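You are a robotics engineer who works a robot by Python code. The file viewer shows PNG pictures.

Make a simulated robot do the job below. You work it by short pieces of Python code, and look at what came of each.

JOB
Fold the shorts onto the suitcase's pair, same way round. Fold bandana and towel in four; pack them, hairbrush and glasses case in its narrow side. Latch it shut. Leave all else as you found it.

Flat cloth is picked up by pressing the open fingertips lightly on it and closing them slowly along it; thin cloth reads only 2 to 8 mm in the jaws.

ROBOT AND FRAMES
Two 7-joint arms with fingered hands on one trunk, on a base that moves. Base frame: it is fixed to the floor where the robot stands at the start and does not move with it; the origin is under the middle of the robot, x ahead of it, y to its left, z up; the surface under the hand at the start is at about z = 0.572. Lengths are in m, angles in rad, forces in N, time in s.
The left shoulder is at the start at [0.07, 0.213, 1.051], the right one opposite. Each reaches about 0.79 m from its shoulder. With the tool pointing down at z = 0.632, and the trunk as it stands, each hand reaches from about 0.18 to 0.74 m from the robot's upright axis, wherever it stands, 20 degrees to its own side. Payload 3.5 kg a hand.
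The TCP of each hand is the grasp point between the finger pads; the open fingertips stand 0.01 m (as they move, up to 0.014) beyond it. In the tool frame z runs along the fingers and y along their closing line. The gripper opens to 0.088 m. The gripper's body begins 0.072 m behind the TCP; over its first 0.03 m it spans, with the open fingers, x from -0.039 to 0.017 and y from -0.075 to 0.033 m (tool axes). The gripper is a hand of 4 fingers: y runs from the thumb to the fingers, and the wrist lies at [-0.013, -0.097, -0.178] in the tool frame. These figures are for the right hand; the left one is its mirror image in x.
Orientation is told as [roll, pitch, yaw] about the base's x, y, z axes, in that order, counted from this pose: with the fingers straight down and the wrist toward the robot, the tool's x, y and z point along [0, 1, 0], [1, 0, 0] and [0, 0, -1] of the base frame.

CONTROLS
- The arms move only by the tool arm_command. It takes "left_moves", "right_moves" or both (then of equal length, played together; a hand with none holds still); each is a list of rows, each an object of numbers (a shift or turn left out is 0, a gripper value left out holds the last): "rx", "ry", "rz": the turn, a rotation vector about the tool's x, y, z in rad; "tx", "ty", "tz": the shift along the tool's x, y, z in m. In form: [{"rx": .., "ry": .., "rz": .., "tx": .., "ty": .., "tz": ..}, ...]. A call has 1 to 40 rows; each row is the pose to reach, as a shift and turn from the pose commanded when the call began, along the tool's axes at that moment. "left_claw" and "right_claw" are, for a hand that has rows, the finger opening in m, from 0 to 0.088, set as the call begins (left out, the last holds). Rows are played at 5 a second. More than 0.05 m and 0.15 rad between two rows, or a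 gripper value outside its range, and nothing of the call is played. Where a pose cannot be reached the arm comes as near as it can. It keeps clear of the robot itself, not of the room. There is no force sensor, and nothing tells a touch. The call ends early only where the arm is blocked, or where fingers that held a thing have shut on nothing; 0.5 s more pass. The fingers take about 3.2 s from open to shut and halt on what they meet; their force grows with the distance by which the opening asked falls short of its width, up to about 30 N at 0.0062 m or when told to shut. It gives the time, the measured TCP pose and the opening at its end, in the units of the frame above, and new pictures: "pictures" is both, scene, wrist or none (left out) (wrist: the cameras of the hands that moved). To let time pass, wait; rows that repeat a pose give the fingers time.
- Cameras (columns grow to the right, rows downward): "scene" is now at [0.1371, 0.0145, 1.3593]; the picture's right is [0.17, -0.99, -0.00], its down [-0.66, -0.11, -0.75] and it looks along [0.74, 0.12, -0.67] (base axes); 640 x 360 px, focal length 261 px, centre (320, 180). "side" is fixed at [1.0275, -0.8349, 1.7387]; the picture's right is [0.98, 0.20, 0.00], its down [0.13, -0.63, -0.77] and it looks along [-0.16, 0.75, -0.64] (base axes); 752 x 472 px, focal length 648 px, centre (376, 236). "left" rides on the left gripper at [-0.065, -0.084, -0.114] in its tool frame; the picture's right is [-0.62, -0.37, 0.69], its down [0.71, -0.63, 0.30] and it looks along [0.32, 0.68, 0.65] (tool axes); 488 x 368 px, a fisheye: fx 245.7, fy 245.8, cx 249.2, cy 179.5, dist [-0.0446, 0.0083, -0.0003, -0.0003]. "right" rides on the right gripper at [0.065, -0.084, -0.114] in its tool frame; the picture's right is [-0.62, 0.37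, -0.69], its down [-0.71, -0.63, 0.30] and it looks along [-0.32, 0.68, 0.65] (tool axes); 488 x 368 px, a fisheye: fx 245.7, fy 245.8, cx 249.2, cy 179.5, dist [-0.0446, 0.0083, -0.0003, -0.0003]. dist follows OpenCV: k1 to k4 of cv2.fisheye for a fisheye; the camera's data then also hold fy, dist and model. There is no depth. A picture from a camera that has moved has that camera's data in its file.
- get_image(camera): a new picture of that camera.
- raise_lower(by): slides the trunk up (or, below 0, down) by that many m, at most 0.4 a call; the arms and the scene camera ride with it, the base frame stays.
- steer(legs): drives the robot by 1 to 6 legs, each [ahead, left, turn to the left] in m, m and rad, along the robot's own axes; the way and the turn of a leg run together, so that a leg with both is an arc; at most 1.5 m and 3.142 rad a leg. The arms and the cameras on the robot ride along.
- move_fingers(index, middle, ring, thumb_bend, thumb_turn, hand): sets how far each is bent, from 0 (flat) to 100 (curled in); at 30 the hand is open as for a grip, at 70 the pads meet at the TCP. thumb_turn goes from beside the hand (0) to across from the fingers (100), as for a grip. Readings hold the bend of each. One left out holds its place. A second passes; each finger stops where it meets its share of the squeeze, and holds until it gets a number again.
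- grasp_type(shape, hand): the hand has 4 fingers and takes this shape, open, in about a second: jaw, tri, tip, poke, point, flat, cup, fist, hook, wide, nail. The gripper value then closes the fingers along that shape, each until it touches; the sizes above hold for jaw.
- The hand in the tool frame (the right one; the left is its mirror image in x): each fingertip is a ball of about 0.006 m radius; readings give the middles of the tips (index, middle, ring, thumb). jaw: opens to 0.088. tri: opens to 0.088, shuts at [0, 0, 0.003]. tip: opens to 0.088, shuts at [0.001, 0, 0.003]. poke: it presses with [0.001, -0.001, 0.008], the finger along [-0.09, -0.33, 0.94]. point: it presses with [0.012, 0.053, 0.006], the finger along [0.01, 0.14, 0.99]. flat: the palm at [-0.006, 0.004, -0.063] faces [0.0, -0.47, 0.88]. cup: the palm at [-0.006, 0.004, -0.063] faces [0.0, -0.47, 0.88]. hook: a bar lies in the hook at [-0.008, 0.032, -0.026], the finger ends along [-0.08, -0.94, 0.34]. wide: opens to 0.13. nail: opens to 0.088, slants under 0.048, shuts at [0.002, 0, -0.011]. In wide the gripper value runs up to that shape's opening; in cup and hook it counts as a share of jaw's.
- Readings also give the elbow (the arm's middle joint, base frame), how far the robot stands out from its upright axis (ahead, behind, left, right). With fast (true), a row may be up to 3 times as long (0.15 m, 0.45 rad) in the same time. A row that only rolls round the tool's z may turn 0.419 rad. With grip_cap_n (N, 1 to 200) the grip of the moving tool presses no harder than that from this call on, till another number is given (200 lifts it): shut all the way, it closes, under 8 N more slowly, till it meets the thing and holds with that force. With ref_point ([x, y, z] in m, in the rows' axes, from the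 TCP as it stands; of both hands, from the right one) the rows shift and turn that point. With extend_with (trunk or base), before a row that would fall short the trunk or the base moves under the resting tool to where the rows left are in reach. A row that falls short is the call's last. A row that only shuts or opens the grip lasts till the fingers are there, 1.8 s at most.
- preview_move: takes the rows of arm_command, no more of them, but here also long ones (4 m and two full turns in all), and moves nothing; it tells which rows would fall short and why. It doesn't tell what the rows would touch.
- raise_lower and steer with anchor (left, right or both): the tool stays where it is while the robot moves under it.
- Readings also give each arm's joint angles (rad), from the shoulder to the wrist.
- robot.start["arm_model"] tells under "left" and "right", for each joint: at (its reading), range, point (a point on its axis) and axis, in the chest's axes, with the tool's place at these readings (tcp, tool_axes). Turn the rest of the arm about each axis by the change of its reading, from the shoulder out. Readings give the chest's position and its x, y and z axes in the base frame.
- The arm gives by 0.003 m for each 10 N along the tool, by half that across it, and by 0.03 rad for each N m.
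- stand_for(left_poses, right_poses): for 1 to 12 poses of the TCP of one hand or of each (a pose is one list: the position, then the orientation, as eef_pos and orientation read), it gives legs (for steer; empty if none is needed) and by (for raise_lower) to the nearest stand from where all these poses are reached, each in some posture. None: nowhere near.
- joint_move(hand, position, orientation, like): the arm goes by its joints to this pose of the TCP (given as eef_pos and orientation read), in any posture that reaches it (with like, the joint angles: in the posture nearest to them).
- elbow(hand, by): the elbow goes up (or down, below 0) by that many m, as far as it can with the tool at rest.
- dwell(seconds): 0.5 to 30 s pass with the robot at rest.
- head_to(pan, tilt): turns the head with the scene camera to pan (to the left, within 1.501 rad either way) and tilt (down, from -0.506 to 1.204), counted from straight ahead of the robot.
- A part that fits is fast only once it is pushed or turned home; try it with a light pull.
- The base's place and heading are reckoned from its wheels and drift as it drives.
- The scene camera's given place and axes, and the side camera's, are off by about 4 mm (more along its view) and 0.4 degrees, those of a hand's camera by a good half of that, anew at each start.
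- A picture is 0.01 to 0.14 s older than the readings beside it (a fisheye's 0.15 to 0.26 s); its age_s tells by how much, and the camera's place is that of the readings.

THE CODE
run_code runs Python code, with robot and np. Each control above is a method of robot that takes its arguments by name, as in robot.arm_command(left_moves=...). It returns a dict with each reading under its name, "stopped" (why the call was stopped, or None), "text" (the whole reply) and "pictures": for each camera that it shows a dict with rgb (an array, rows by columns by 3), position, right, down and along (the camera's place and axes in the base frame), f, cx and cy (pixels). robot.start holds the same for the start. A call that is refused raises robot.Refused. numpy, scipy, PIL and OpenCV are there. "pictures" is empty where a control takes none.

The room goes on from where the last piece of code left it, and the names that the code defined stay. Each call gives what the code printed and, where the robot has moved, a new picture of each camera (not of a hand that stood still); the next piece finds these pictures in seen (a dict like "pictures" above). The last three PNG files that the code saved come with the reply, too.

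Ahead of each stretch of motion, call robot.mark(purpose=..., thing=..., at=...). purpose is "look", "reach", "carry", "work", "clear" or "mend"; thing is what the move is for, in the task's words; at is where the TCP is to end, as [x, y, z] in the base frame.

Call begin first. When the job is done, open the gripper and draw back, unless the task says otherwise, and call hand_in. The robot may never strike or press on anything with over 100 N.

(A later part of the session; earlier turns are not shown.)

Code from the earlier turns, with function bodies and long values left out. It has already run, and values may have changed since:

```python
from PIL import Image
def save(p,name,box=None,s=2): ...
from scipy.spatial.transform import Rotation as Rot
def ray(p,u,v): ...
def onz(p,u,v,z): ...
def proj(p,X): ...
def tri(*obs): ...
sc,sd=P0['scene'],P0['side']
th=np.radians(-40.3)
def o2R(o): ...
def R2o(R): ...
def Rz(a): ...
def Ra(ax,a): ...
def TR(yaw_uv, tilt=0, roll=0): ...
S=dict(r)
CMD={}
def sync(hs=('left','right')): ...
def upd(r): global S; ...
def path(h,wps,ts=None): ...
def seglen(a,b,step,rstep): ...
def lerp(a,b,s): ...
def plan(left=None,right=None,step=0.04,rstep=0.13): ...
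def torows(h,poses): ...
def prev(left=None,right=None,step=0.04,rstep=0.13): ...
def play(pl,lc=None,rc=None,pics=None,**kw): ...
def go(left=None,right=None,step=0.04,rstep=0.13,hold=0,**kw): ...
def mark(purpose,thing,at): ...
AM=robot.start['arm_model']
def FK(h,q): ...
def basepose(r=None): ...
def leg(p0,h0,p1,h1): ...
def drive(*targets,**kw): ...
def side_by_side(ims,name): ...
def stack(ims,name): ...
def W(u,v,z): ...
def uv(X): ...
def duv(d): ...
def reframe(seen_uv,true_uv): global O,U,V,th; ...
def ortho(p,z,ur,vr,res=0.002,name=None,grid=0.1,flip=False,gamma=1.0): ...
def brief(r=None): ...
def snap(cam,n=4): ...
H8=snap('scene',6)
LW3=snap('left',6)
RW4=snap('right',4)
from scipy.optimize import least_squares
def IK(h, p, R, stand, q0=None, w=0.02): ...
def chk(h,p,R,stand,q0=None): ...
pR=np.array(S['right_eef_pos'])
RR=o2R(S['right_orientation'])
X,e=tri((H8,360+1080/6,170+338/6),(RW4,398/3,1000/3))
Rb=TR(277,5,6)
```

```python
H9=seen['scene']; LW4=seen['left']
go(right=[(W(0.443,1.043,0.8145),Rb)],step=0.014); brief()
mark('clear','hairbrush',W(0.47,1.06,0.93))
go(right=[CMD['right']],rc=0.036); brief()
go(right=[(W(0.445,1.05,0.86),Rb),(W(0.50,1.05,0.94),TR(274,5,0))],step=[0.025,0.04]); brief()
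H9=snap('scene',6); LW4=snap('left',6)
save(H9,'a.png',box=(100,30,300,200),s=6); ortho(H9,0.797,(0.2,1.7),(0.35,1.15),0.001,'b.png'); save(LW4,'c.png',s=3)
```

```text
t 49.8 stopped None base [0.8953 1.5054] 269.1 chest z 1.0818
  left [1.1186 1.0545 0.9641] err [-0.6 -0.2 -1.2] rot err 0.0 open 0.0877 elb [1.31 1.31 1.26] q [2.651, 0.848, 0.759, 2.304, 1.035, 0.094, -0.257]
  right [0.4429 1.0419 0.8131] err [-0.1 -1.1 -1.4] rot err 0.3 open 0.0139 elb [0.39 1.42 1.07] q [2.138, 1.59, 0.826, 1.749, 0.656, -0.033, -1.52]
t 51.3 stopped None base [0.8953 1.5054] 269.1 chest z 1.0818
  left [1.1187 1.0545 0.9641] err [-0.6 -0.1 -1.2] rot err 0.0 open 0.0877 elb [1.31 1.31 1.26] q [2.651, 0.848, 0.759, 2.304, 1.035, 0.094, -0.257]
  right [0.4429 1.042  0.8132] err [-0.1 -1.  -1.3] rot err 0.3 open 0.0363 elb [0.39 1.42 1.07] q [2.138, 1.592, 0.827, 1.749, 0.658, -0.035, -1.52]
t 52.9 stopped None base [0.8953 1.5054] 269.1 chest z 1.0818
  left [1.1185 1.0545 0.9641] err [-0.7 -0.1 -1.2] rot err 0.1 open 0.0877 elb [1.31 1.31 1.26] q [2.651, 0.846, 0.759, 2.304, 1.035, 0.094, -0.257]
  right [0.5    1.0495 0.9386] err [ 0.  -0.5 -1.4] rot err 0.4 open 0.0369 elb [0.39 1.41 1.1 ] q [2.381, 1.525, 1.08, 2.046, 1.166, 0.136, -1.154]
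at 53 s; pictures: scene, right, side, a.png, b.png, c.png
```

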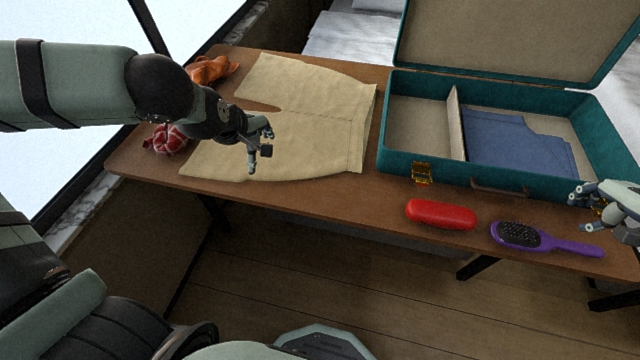

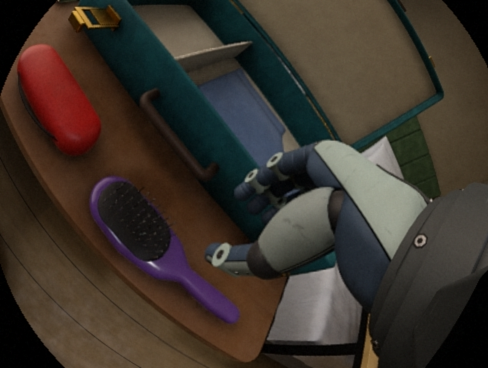

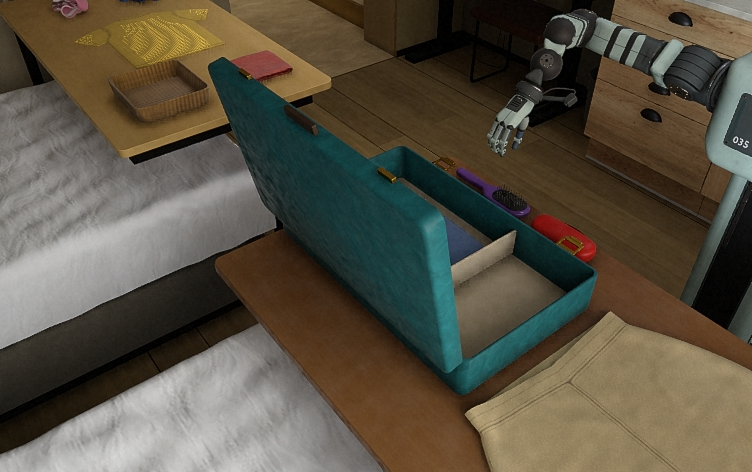

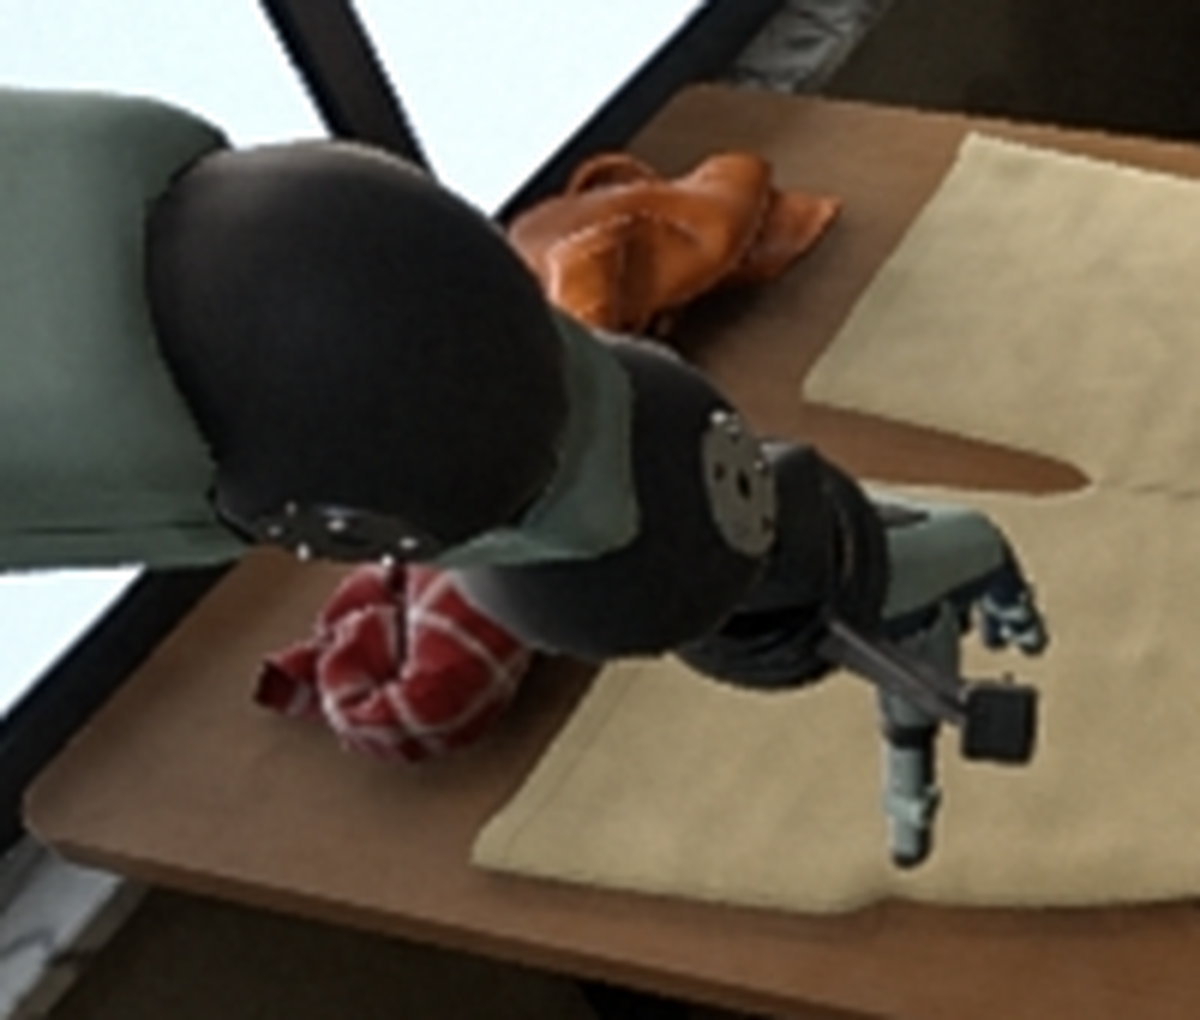

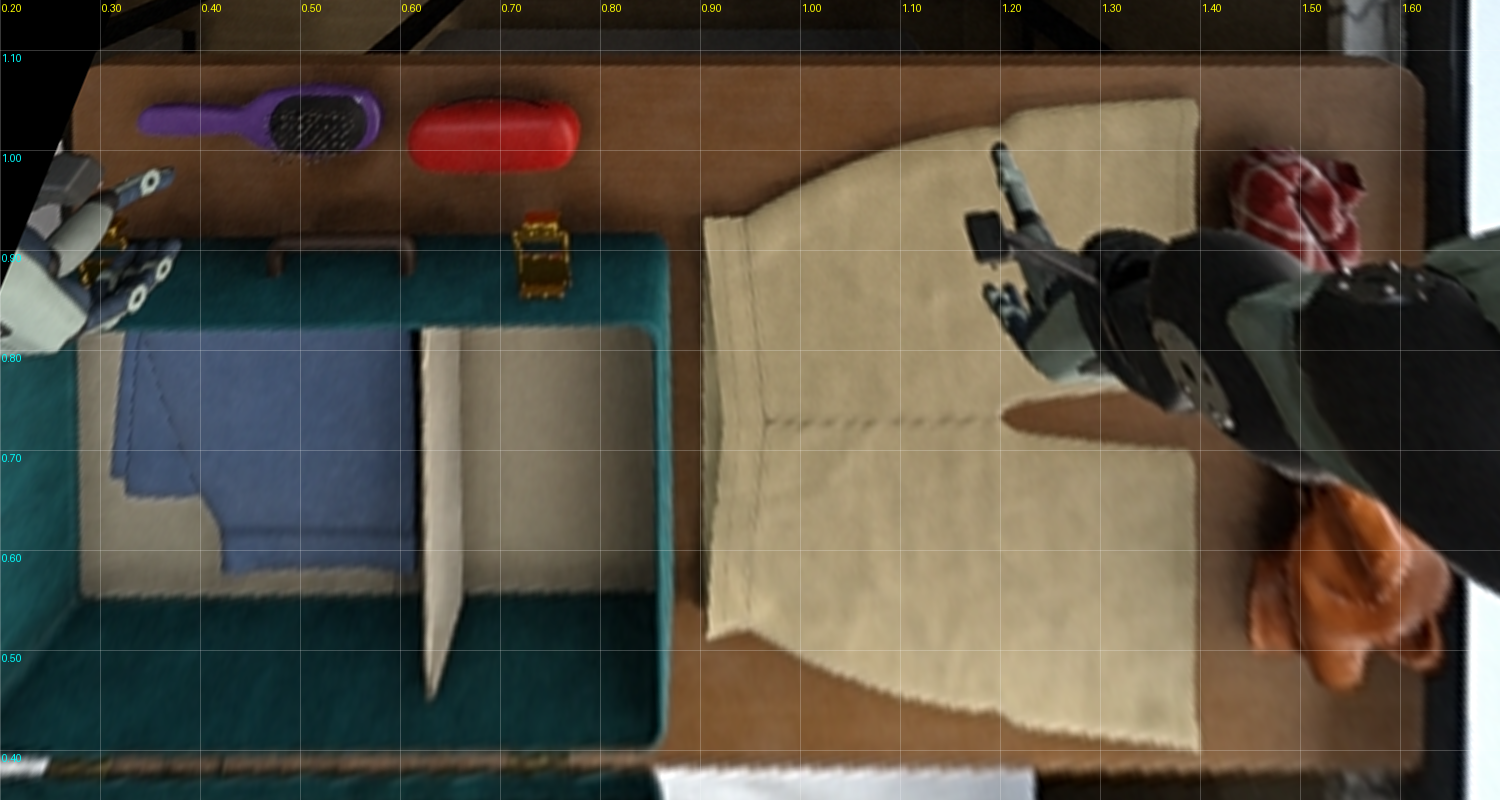

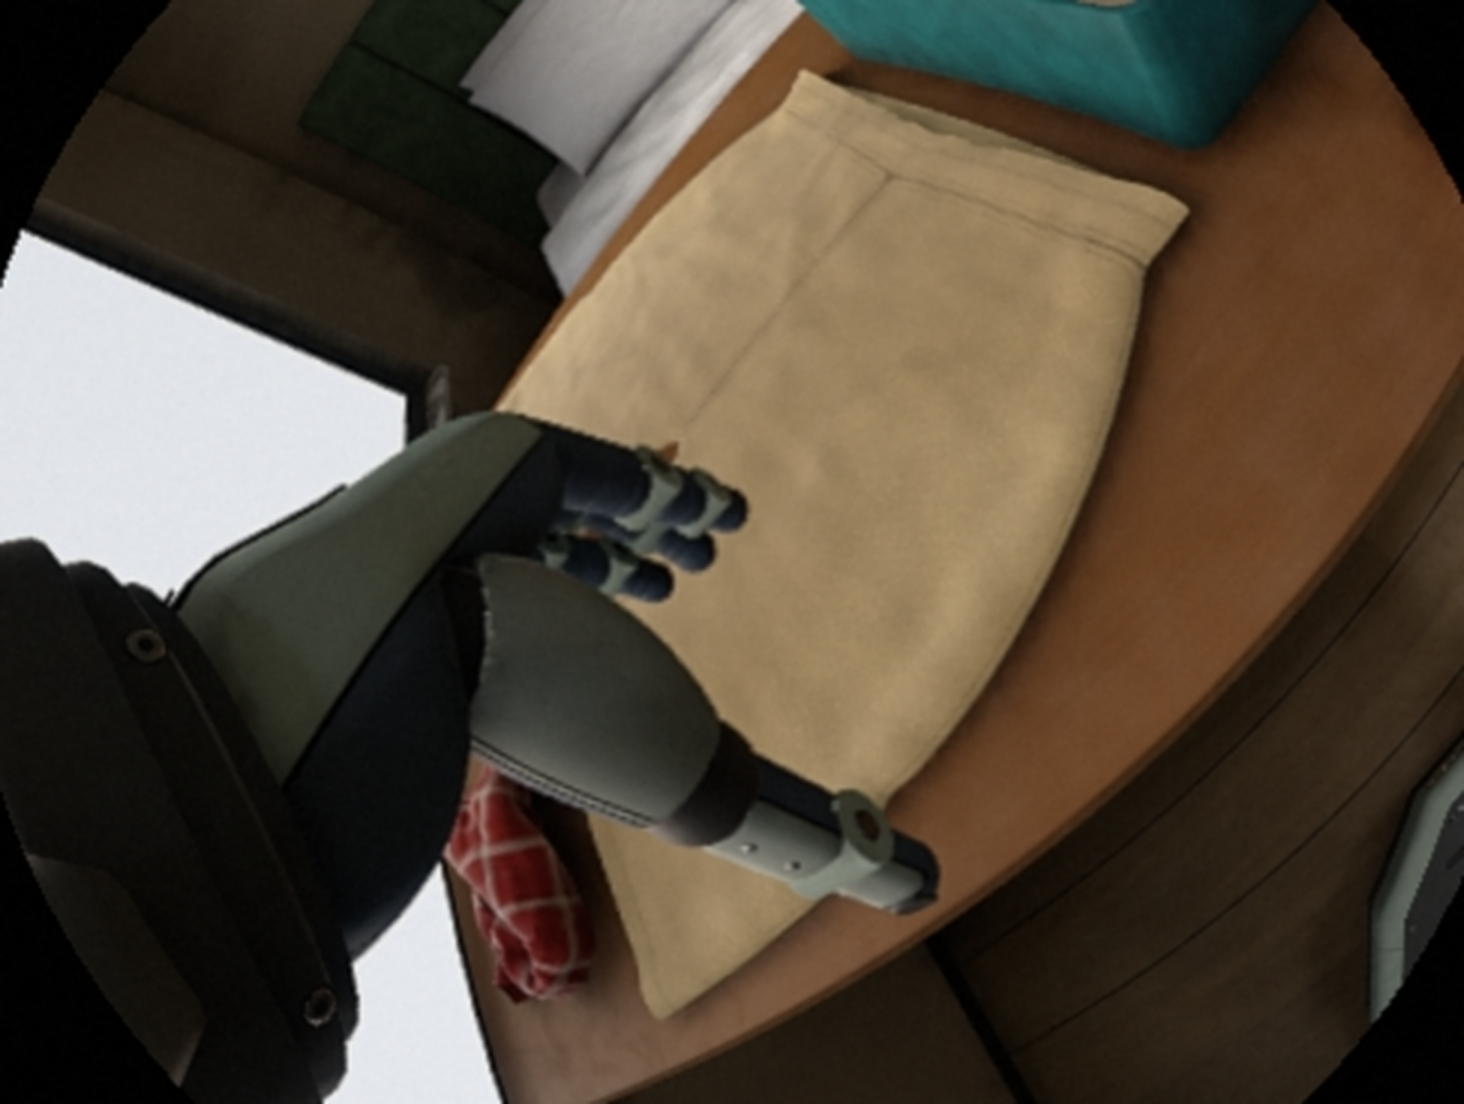

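```python
print('bed leg',uv(onz(H9,465,279,0)),'table leg',uv(onz(H9,592,311,0)),'wall',uv(onz(H9,190,275,0)),uv(onz(H9,165,318,0)))
for st in [(1.15,1.18,257,1.08)]:
    print(st); chk('left',W(1.365,0.42,0.805),TR(268),st); chk('right',W(0.935,0.535,0.805),TR(270),st)
mark('reach','shorts',W(1.27,0.68,0.96))
r=drive((1.15,1.18,257))
r=upd(robot.head_to(pan=0.2,tilt=0.9)); H10=snap('scene',4)
ortho(H10,0.797,(0.2,1.7),(0.3,1.15),0.001,'b.png')
```

```text
bed leg [0.281  0.8596 0.    ] table leg [-0.293   0.8736  0.    ] wall [1.6502 1.1659 0.    ] [1.6632 1.3712 0.    ]
(1.15, 1.18, 257, 1.08)
left [1.365 0.42  0.805] err 0.000 0.00 q [ 1.81  0.49  0.47  0.88  0.36 -0.24 -0.58] elb [1.4  0.77 1.12]
right [0.935 0.535 0.805] err 0.000 0.00 q [ 1.84  0.04  0.63  1.06  0.45 -0.11 -0.5 ] elb [0.87 0.87 1.14]
[[ 0.293  0.293 -0.211]]
t 55.9 stopped None base [1.1502 1.1883] 258.6 chest z 1.0814
  left [1.2822 0.6983 0.9638] err [0. 0. 0.] rot err 0.0 open 0.0877 elb [1.52 0.91 1.26] q [2.651, 0.846, 0.757, 2.304, 1.035, 0.094, -0.257]
  right [0.674  0.8116 0.9383] err [0. 0. 0.] rot err 0.0 open 0.0369 elb [0.63 1.18 1.1 ] q [2.379, 1.524, 1.079, 2.042, 1.164, 0.134, -1.155]
at 57 s; pictures: scene, right, left, side, b.png
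```

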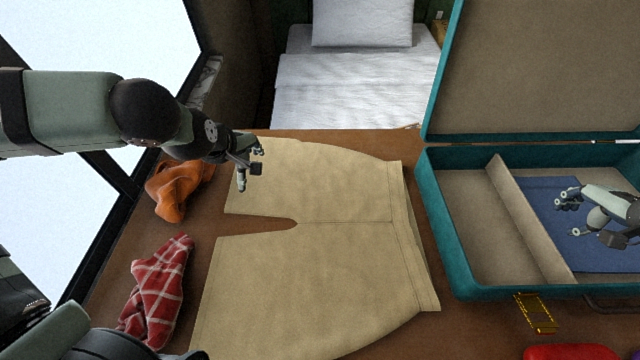

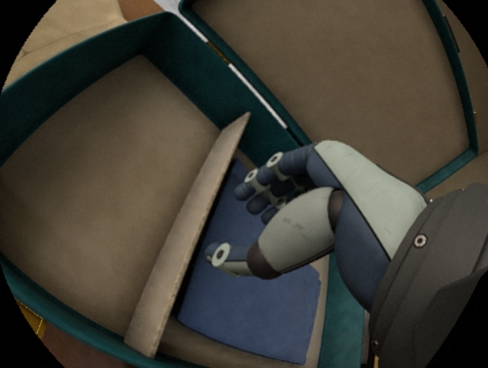

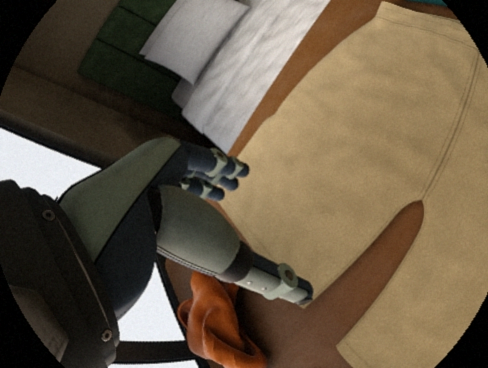

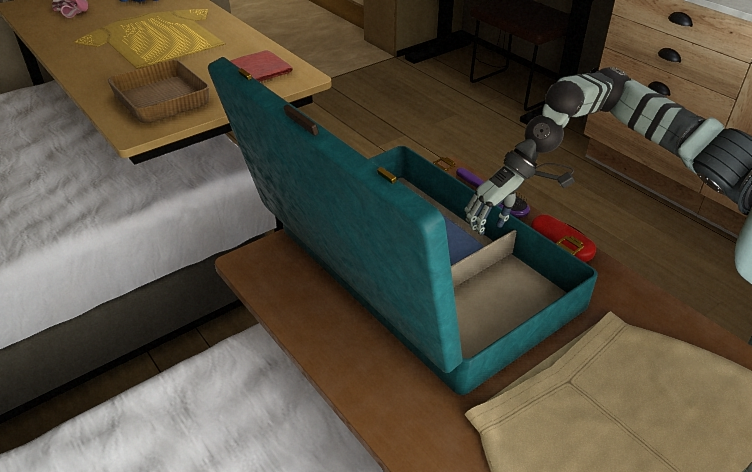

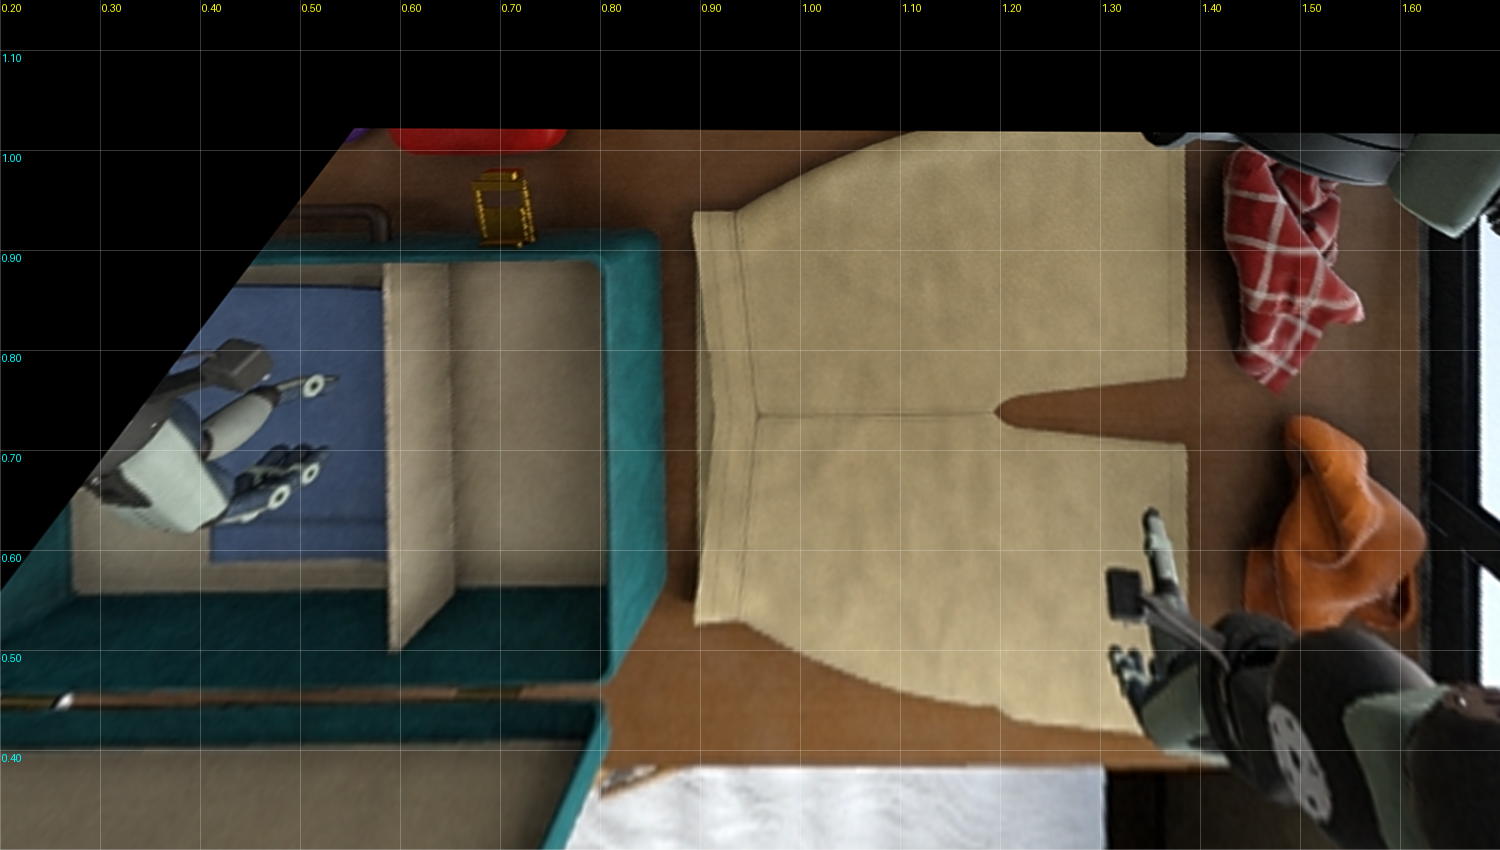

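```python
RW5=snap('right',3); LW5=snap('left',3)
reframe([(1.194,0.738),(0.894,0.938),(1.387,0.775),(0.896,0.526),(1.387,0.706)],[(1.202,0.734),(0.904,0.936),(1.395,0.771),(0.905,0.523),(1.395,0.702)])
mark('reach','shorts',W(0.93,0.54,0.84))
Lw=[(W(1.32,0.58,0.94),TR(264)),(W(1.345,0.48,0.89),TR(267)),(W(1.355,0.43,0.845),TR(267))]
Rw=[(W(0.86,0.70,0.955),TR(268)),(W(0.945,0.60,0.92),TR(270)),(W(0.94,0.54,0.85),TR(270))]
prev(left=Lw,right=Rw)
go(left=Lw,right=Rw,lc=0.046,rc=0.046); brief()
print(S['left_fingertips'],S['right_fingertips'])
LW6=snap('left',3); RW6=snap('right',3); save(LW6,'a.png',s=3); save(RW6,'b.png',s=3)
```

```text
dth 0.16666278034215412
res [[ 0.0006  0.0005]
 [-0.0008 -0.0007]
 [ 0.0007 -0.0001]
 [-0.001   0.0003]
 [ 0.0005 -0.0001]]
every row is in reach
left fingertips at the last pose, as now bent (base frame): [[1.184, -0.619, 0.844], [1.193, -0.63, 0.843], [1.202, -0.64, 0.846], [1.26, -0.555, 0.845]]
right fingertips at the last pose, as now bent (base frame): [[0.986, -0.243, 0.847], [0.976, -0.233, 0.847], [0.966, -0.223, 0.85], [1.016, -0.204, 0.847]]
t 60.7 stopped None base [1.1602 1.1848] 258.4 chest z 1.0807
  left [1.3555 0.4306 0.8448] err [ 0.5  0.6 -0.2] rot err 0.2 open 0.0459 elb [1.42 0.79 1.14] q [1.899, 0.504, 0.63, 0.965, 0.536, -0.199, -0.689]
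  right [0.9391 0.5404 0.8502] err [-0.9  0.4  0.2] rot err 0.3 open 0.0453 elb [0.84 0.88 1.14] q [1.831, 0.213, 1.019, 1.103, 0.747, 0.007, -0.777]
[[-0.0054, 0.0295, 0.0048], [0.0097, 0.0297, 0.0031], [0.0226, 0.029, 0.0003], [-0.0002, -0.03, 0.0026]] [[0.0045, 0.029, 0.0025], [-0.0089, 0.0298, 0.0029], [-0.0234, 0.0292, -0.0003], [0.0003, -0.0301, 0.0039]]
at 61 s; pictures: scene, right, left, side, a.png, b.png
```

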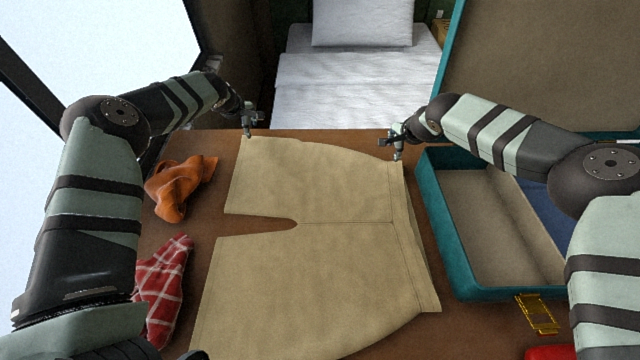

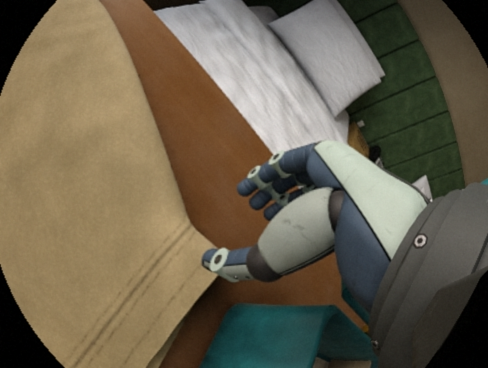

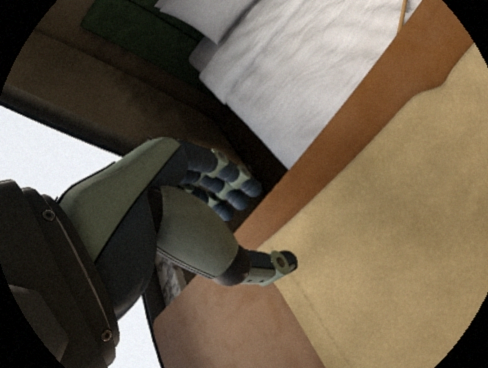

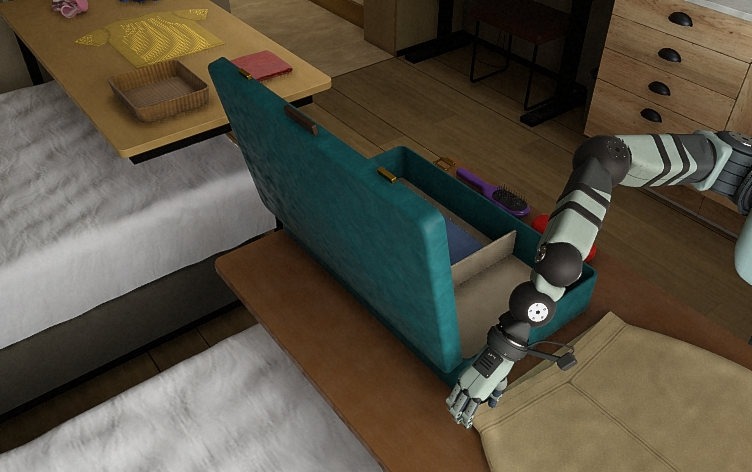

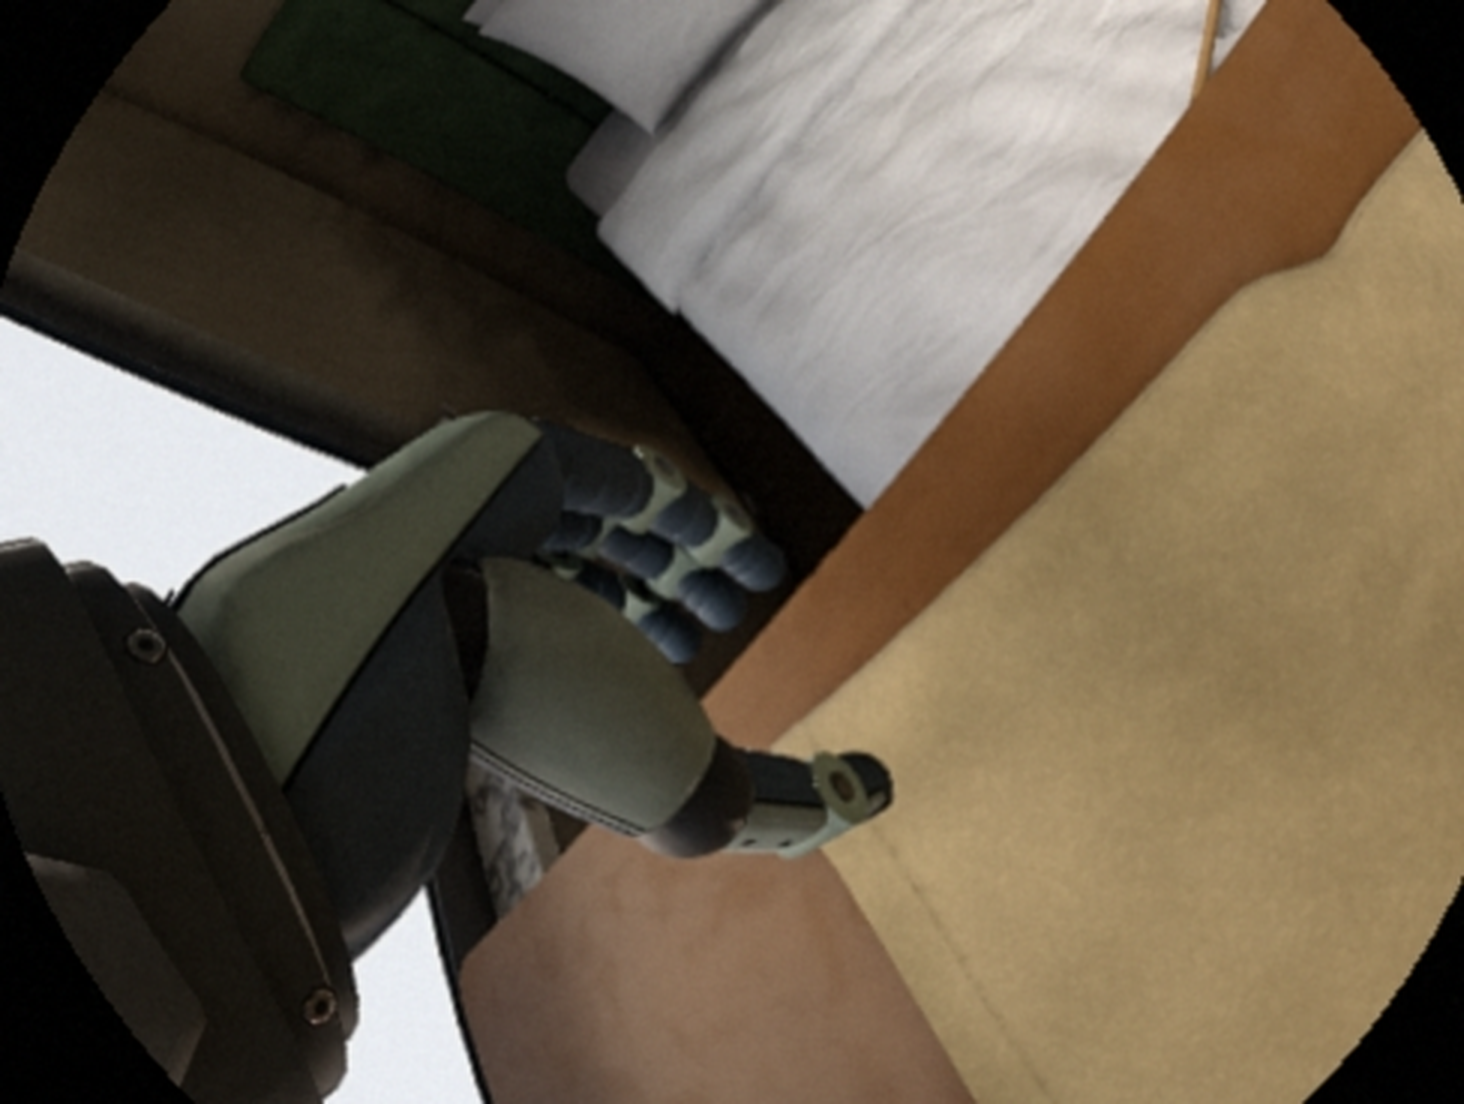

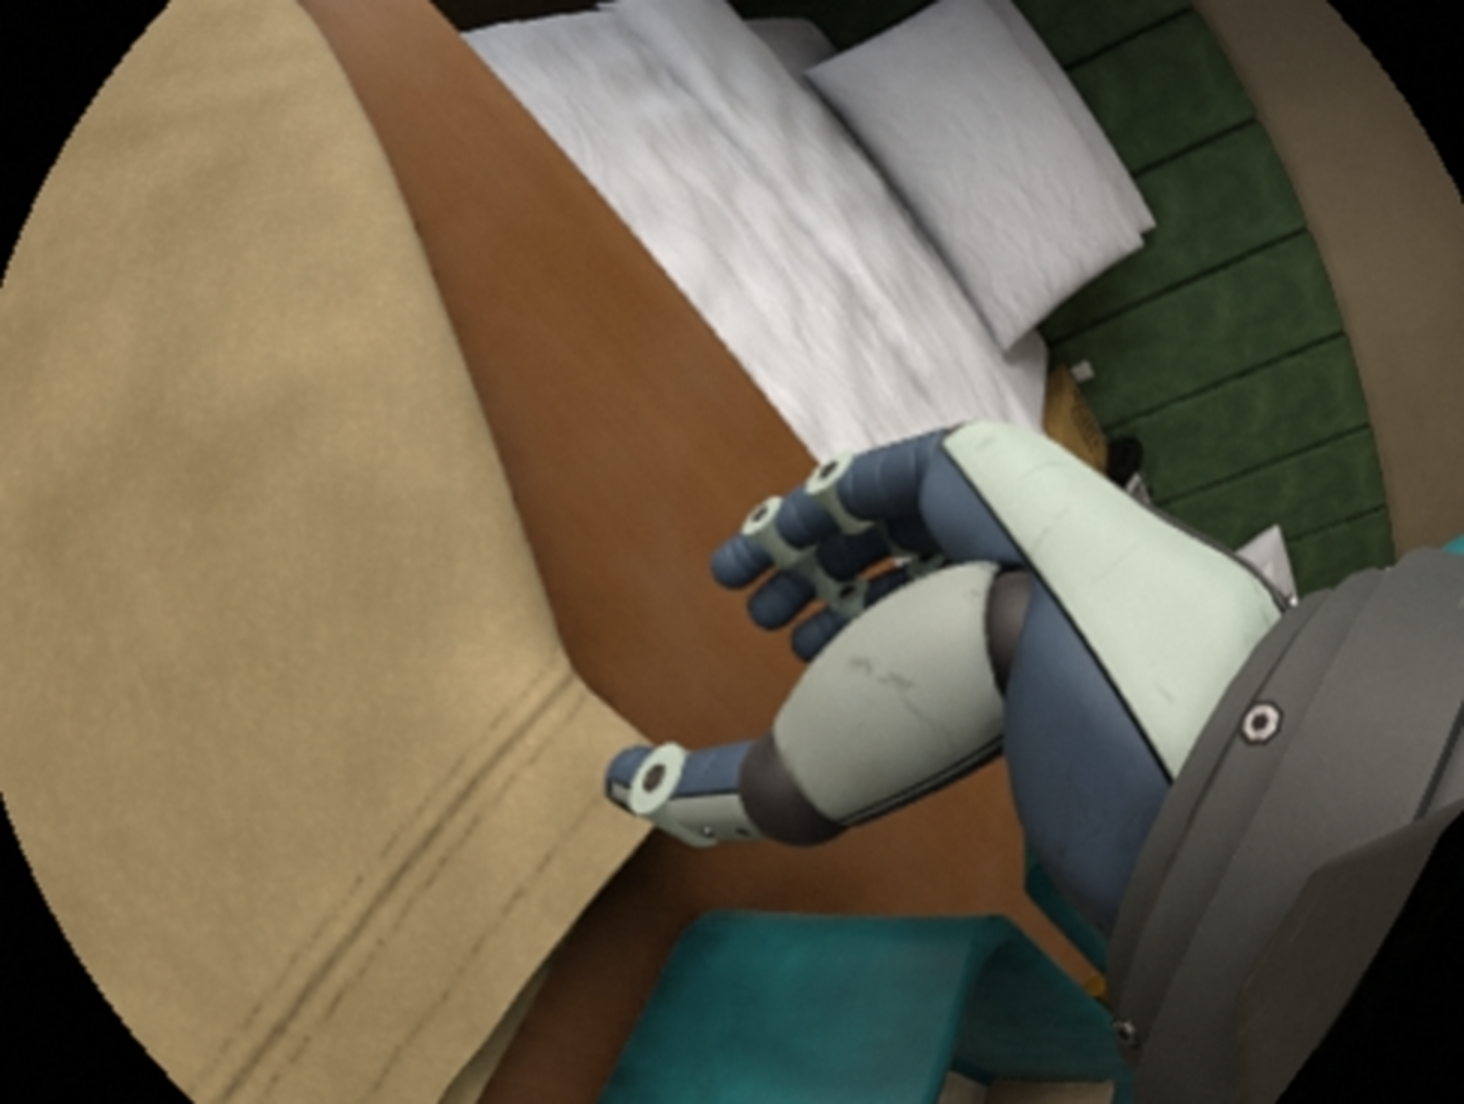

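```python
H11=snap('scene',4)
def T(*o):
    X,e=tri(*o); return uv(X),e
print('notch L',T((LW6,1328/3,256/3),(LW5,277,114)))
print('waist notch R',T((RW6,577/3,675/3),(H11,388,161)))
for z in (0.79,0.797,0.805,0.815):
    print(z,'table rear edge',[uv(onz(p,a,b,z))[1].round(4) for p,a,b in [(LW6,866/3,510/3),(LW6,1190/3,103/3),(LW5,268,85),(RW6,640/3,240/3),(H11,330,129.5)]],'hem edge',[uv(onz(p,a,b,z))[:2].round(4) for p,a,b in [(LW6,900/3,636/3),(LW6,900/3,975/3)]],'waist',uv(onz(RW6,577/3,675/3,z))[:2])
side_by_side([ortho(LW6,0.802,(1.25,1.45),(0.36,0.56),0.0004,grid=0.02),ortho(H11,0.802,(1.25,1.45),(0.36,0.56),0.0004,grid=0.02)],'a.png')
side_by_side([ortho(RW6,0.81,(0.85,1.05),(0.46,0.66),0.0004,grid=0.02),ortho(H11,0.81,(0.85,1.05),(0.46,0.66),0.0004,grid=0.02)],'b.png')
```

```text
notch L (array([1.1986, 0.4486, 0.8026]), array([0.0008, 0.0008]))
waist notch R (array([0.9488, 0.5435, 0.8141]), array([0.001, 0.001]))
0.79 table rear edge [np.float64(0.3711), np.float64(0.3724), np.float64(0.3554), np.float64(0.3768), np.float64(0.3776)] hem edge [array([1.3483, 0.4106]), array([1.4035, 0.4865])] waist [0.9412 0.5306]
0.797 table rear edge [np.float64(0.3772), np.float64(0.3785), np.float64(0.3661), np.float64(0.3869), np.float64(0.3857)] hem edge [array([1.3461, 0.4151]), array([1.3991, 0.4878])] waist [0.9437 0.5344]
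0.805 table rear edge [np.float64(0.3842), np.float64(0.3854), np.float64(0.3782), np.float64(0.3983), np.float64(0.3949)] hem edge [array([1.3436, 0.4202]), array([1.394 , 0.4893])] waist [0.9466 0.5387]
0.815 table rear edge [np.float64(0.3929), np.float64(0.3941), np.float64(0.3934), np.float64(0.4126), np.float64(0.4064)] hem edge [array([1.3406, 0.4265]), array([1.3876, 0.4911])] waist [0.9502 0.5441]
at 61 s; pictures: a.png, b.png
```

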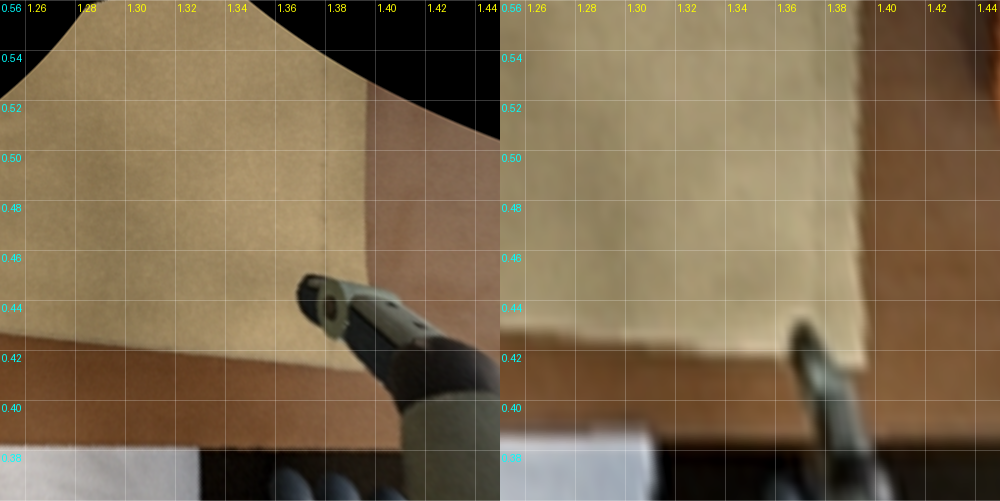

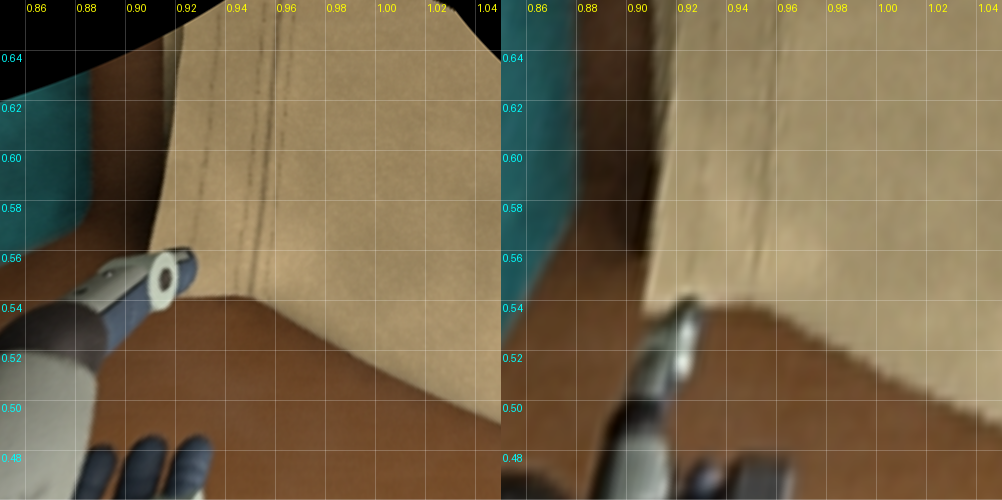

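```python
mark('reach','shorts',W(0.935,0.553,0.806))
go(left=[(W(1.362,0.435,0.82),TR(267)),(W(1.362,0.435,0.807),TR(267))],right=[(W(0.935,0.554,0.825),TR(270)),(W(0.935,0.554,0.807),TR(270))],step=[0.02,0.009]); brief()
print(S['left_fingertips'],S['right_fingertips'],S['left_bend'],S['right_bend'])
def wr(n=2,box=(120,120,400,340),s=2.6,name='a.png'):
    global LWp,RWp
    LWp=snap('left',n); RWp=snap('right',n)
    ims=[Image.fromarray(p['rgb']).crop(box) for p in (LWp,RWp)]
    side_by_side([i.resize((int(i.width*s),int(i.height*s)),Image.LANCZOS) for i in ims],name)
wr()
```

```text
t 62.0 stopped None base [1.1602 1.1848] 258.4 chest z 1.0821
  left [1.362  0.4354 0.8119] err [-0.   0.4  4.9] rot err 0.3 open 0.0462 elb [1.43 0.79 1.13] q [1.829, 0.52, 0.623, 0.963, 0.473, -0.159, -0.686]
  right [0.9342 0.5553 0.8087] err [-0.8  1.3  1.7] rot err 0.4 open 0.0453 elb [0.83 0.89 1.12] q [1.749, 0.264, 1.028, 1.169, 0.698, 0.108, -0.792]
[[-0.0054, 0.0295, 0.0048], [0.0097, 0.0297, 0.0031], [0.0226, 0.029, 0.0003], [0.0002, -0.0304, 0.0021]] [[0.0045, 0.029, 0.0025], [-0.0089, 0.0298, 0.0029], [-0.0234, 0.0292, -0.0003], [0.0003, -0.0301, 0.0039]] [49.0, 49.0, 49.0, 49.0, 100.0] [49.0, 49.0, 49.0, 50.0, 100.0]
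at 62 s; pictures: scene, right, left, side, a.png
```

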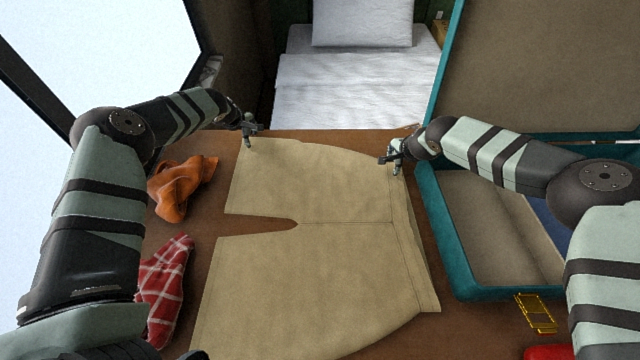

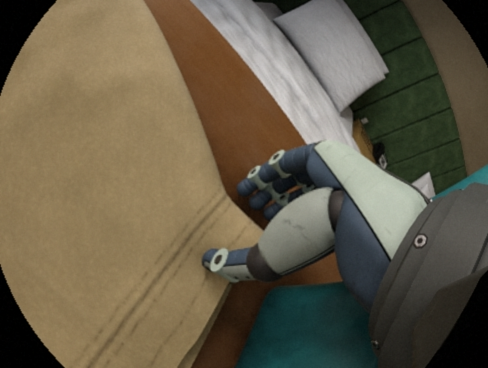

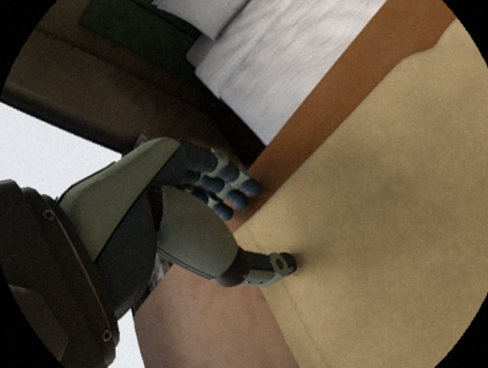

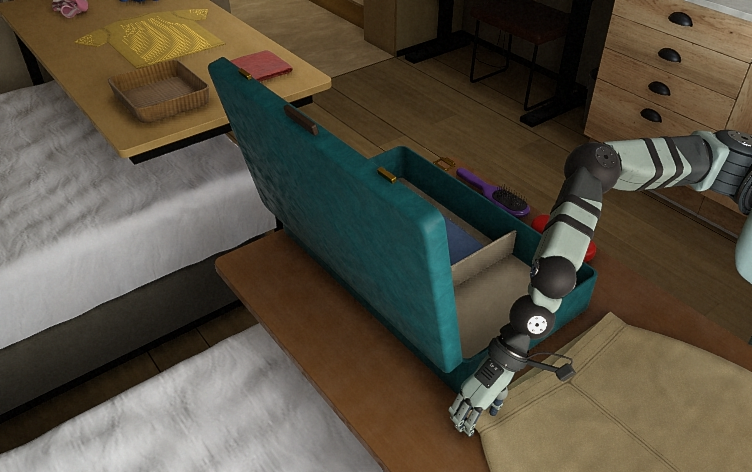

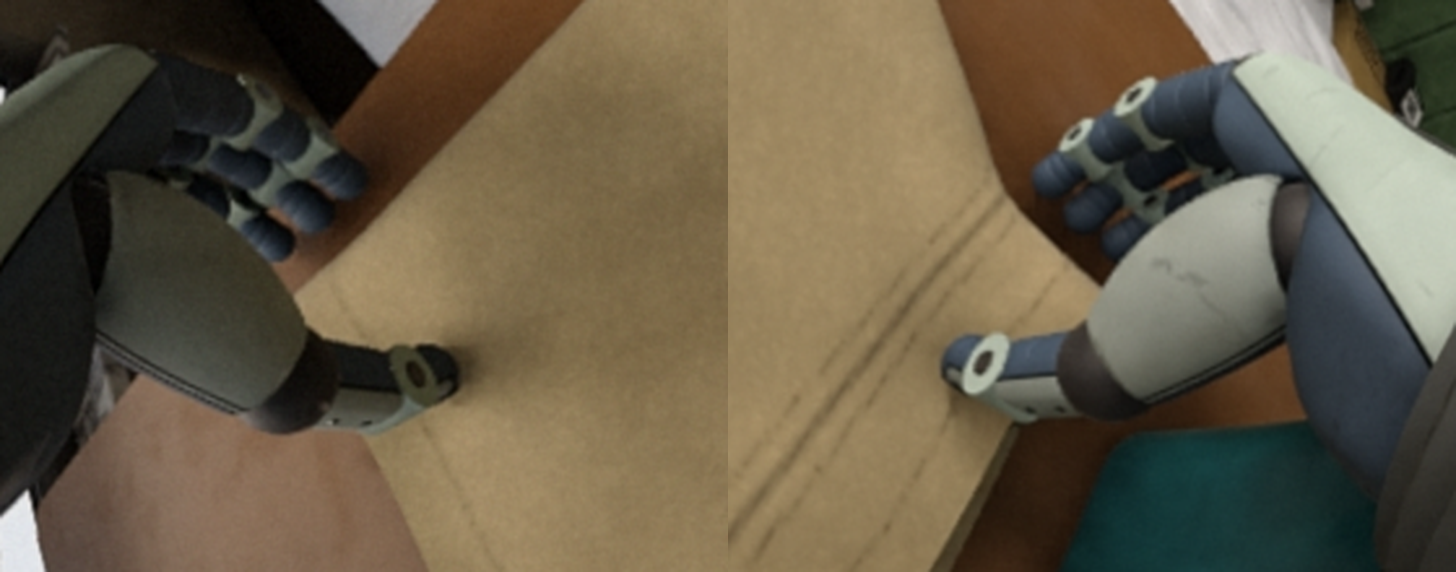

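```python
mark('work','shorts',W(0.935,0.554,0.806))
go(left=[(W(1.362,0.435,0.8085),TR(267))],right=[(W(0.935,0.554,0.8055),TR(270))],lc=0.0,rc=0.0,hold=9,grip_cap_n=30); brief()
print(S['left_fingertips'],S['right_fingertips'],S['left_bend'],S['right_bend'])
wr(name='a.png')
go(left=[(W(1.362,0.442,0.85),TR(267))],right=[(W(0.935,0.558,0.84),TR(270))],step=0.012); brief()
wr(name='b.png')
```

```text
t 64.5 stopped None base [1.1603 1.1847] 258.4 chest z 1.082
  left [1.3617 0.4358 0.8122] err [-0.3  0.8  3.7] rot err 0.3 open 0.0 elb [1.43 0.78 1.13] q [1.829, 0.52, 0.623, 0.965, 0.475, -0.159, -0.684]
  right [0.9349 0.5554 0.8083] err [-0.1  1.4  2.8] rot err 0.2 open 0.0034 elb [0.83 0.89 1.12] q [1.747, 0.258, 1.028, 1.162, 0.7, 0.103, -0.794]
[[-0.005, -0.0028, 0.002], [0.0085, -0.0032, 0.0014], [0.0232, -0.0013, 0.0009], [0.0, -0.016, 0.0021]] [[0.0048, -0.0026, 0.0027], [-0.0094, -0.001, 0.002], [-0.0233, -0.0021, 0.0003], [0.0003, -0.0181, 0.0017]] [72.0, 73.0, 72.0, 60.0, 100.0] [72.0, 72.0, 72.0, 60.0, 100.0]
t 65.9 stopped None base [1.1602 1.1848] 258.4 chest z 1.0816
  left [1.3622 0.4426 0.8503] err [0.2 0.6 0.3] rot err 0.2 open 0.0 elb [1.44 0.8  1.15] q [1.939, 0.565, 0.66, 1.061, 0.569, -0.145, -0.716]
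  right [0.9342 0.5589 0.8399] err [-0.8  0.9 -0.1] rot err 0.3 open 0.0 elb [0.82 0.89 1.14] q [1.824, 0.286, 1.042, 1.229, 0.75, 0.087, -0.766]
at 67 s; pictures: scene, right, left, side, a.png, b.png
```

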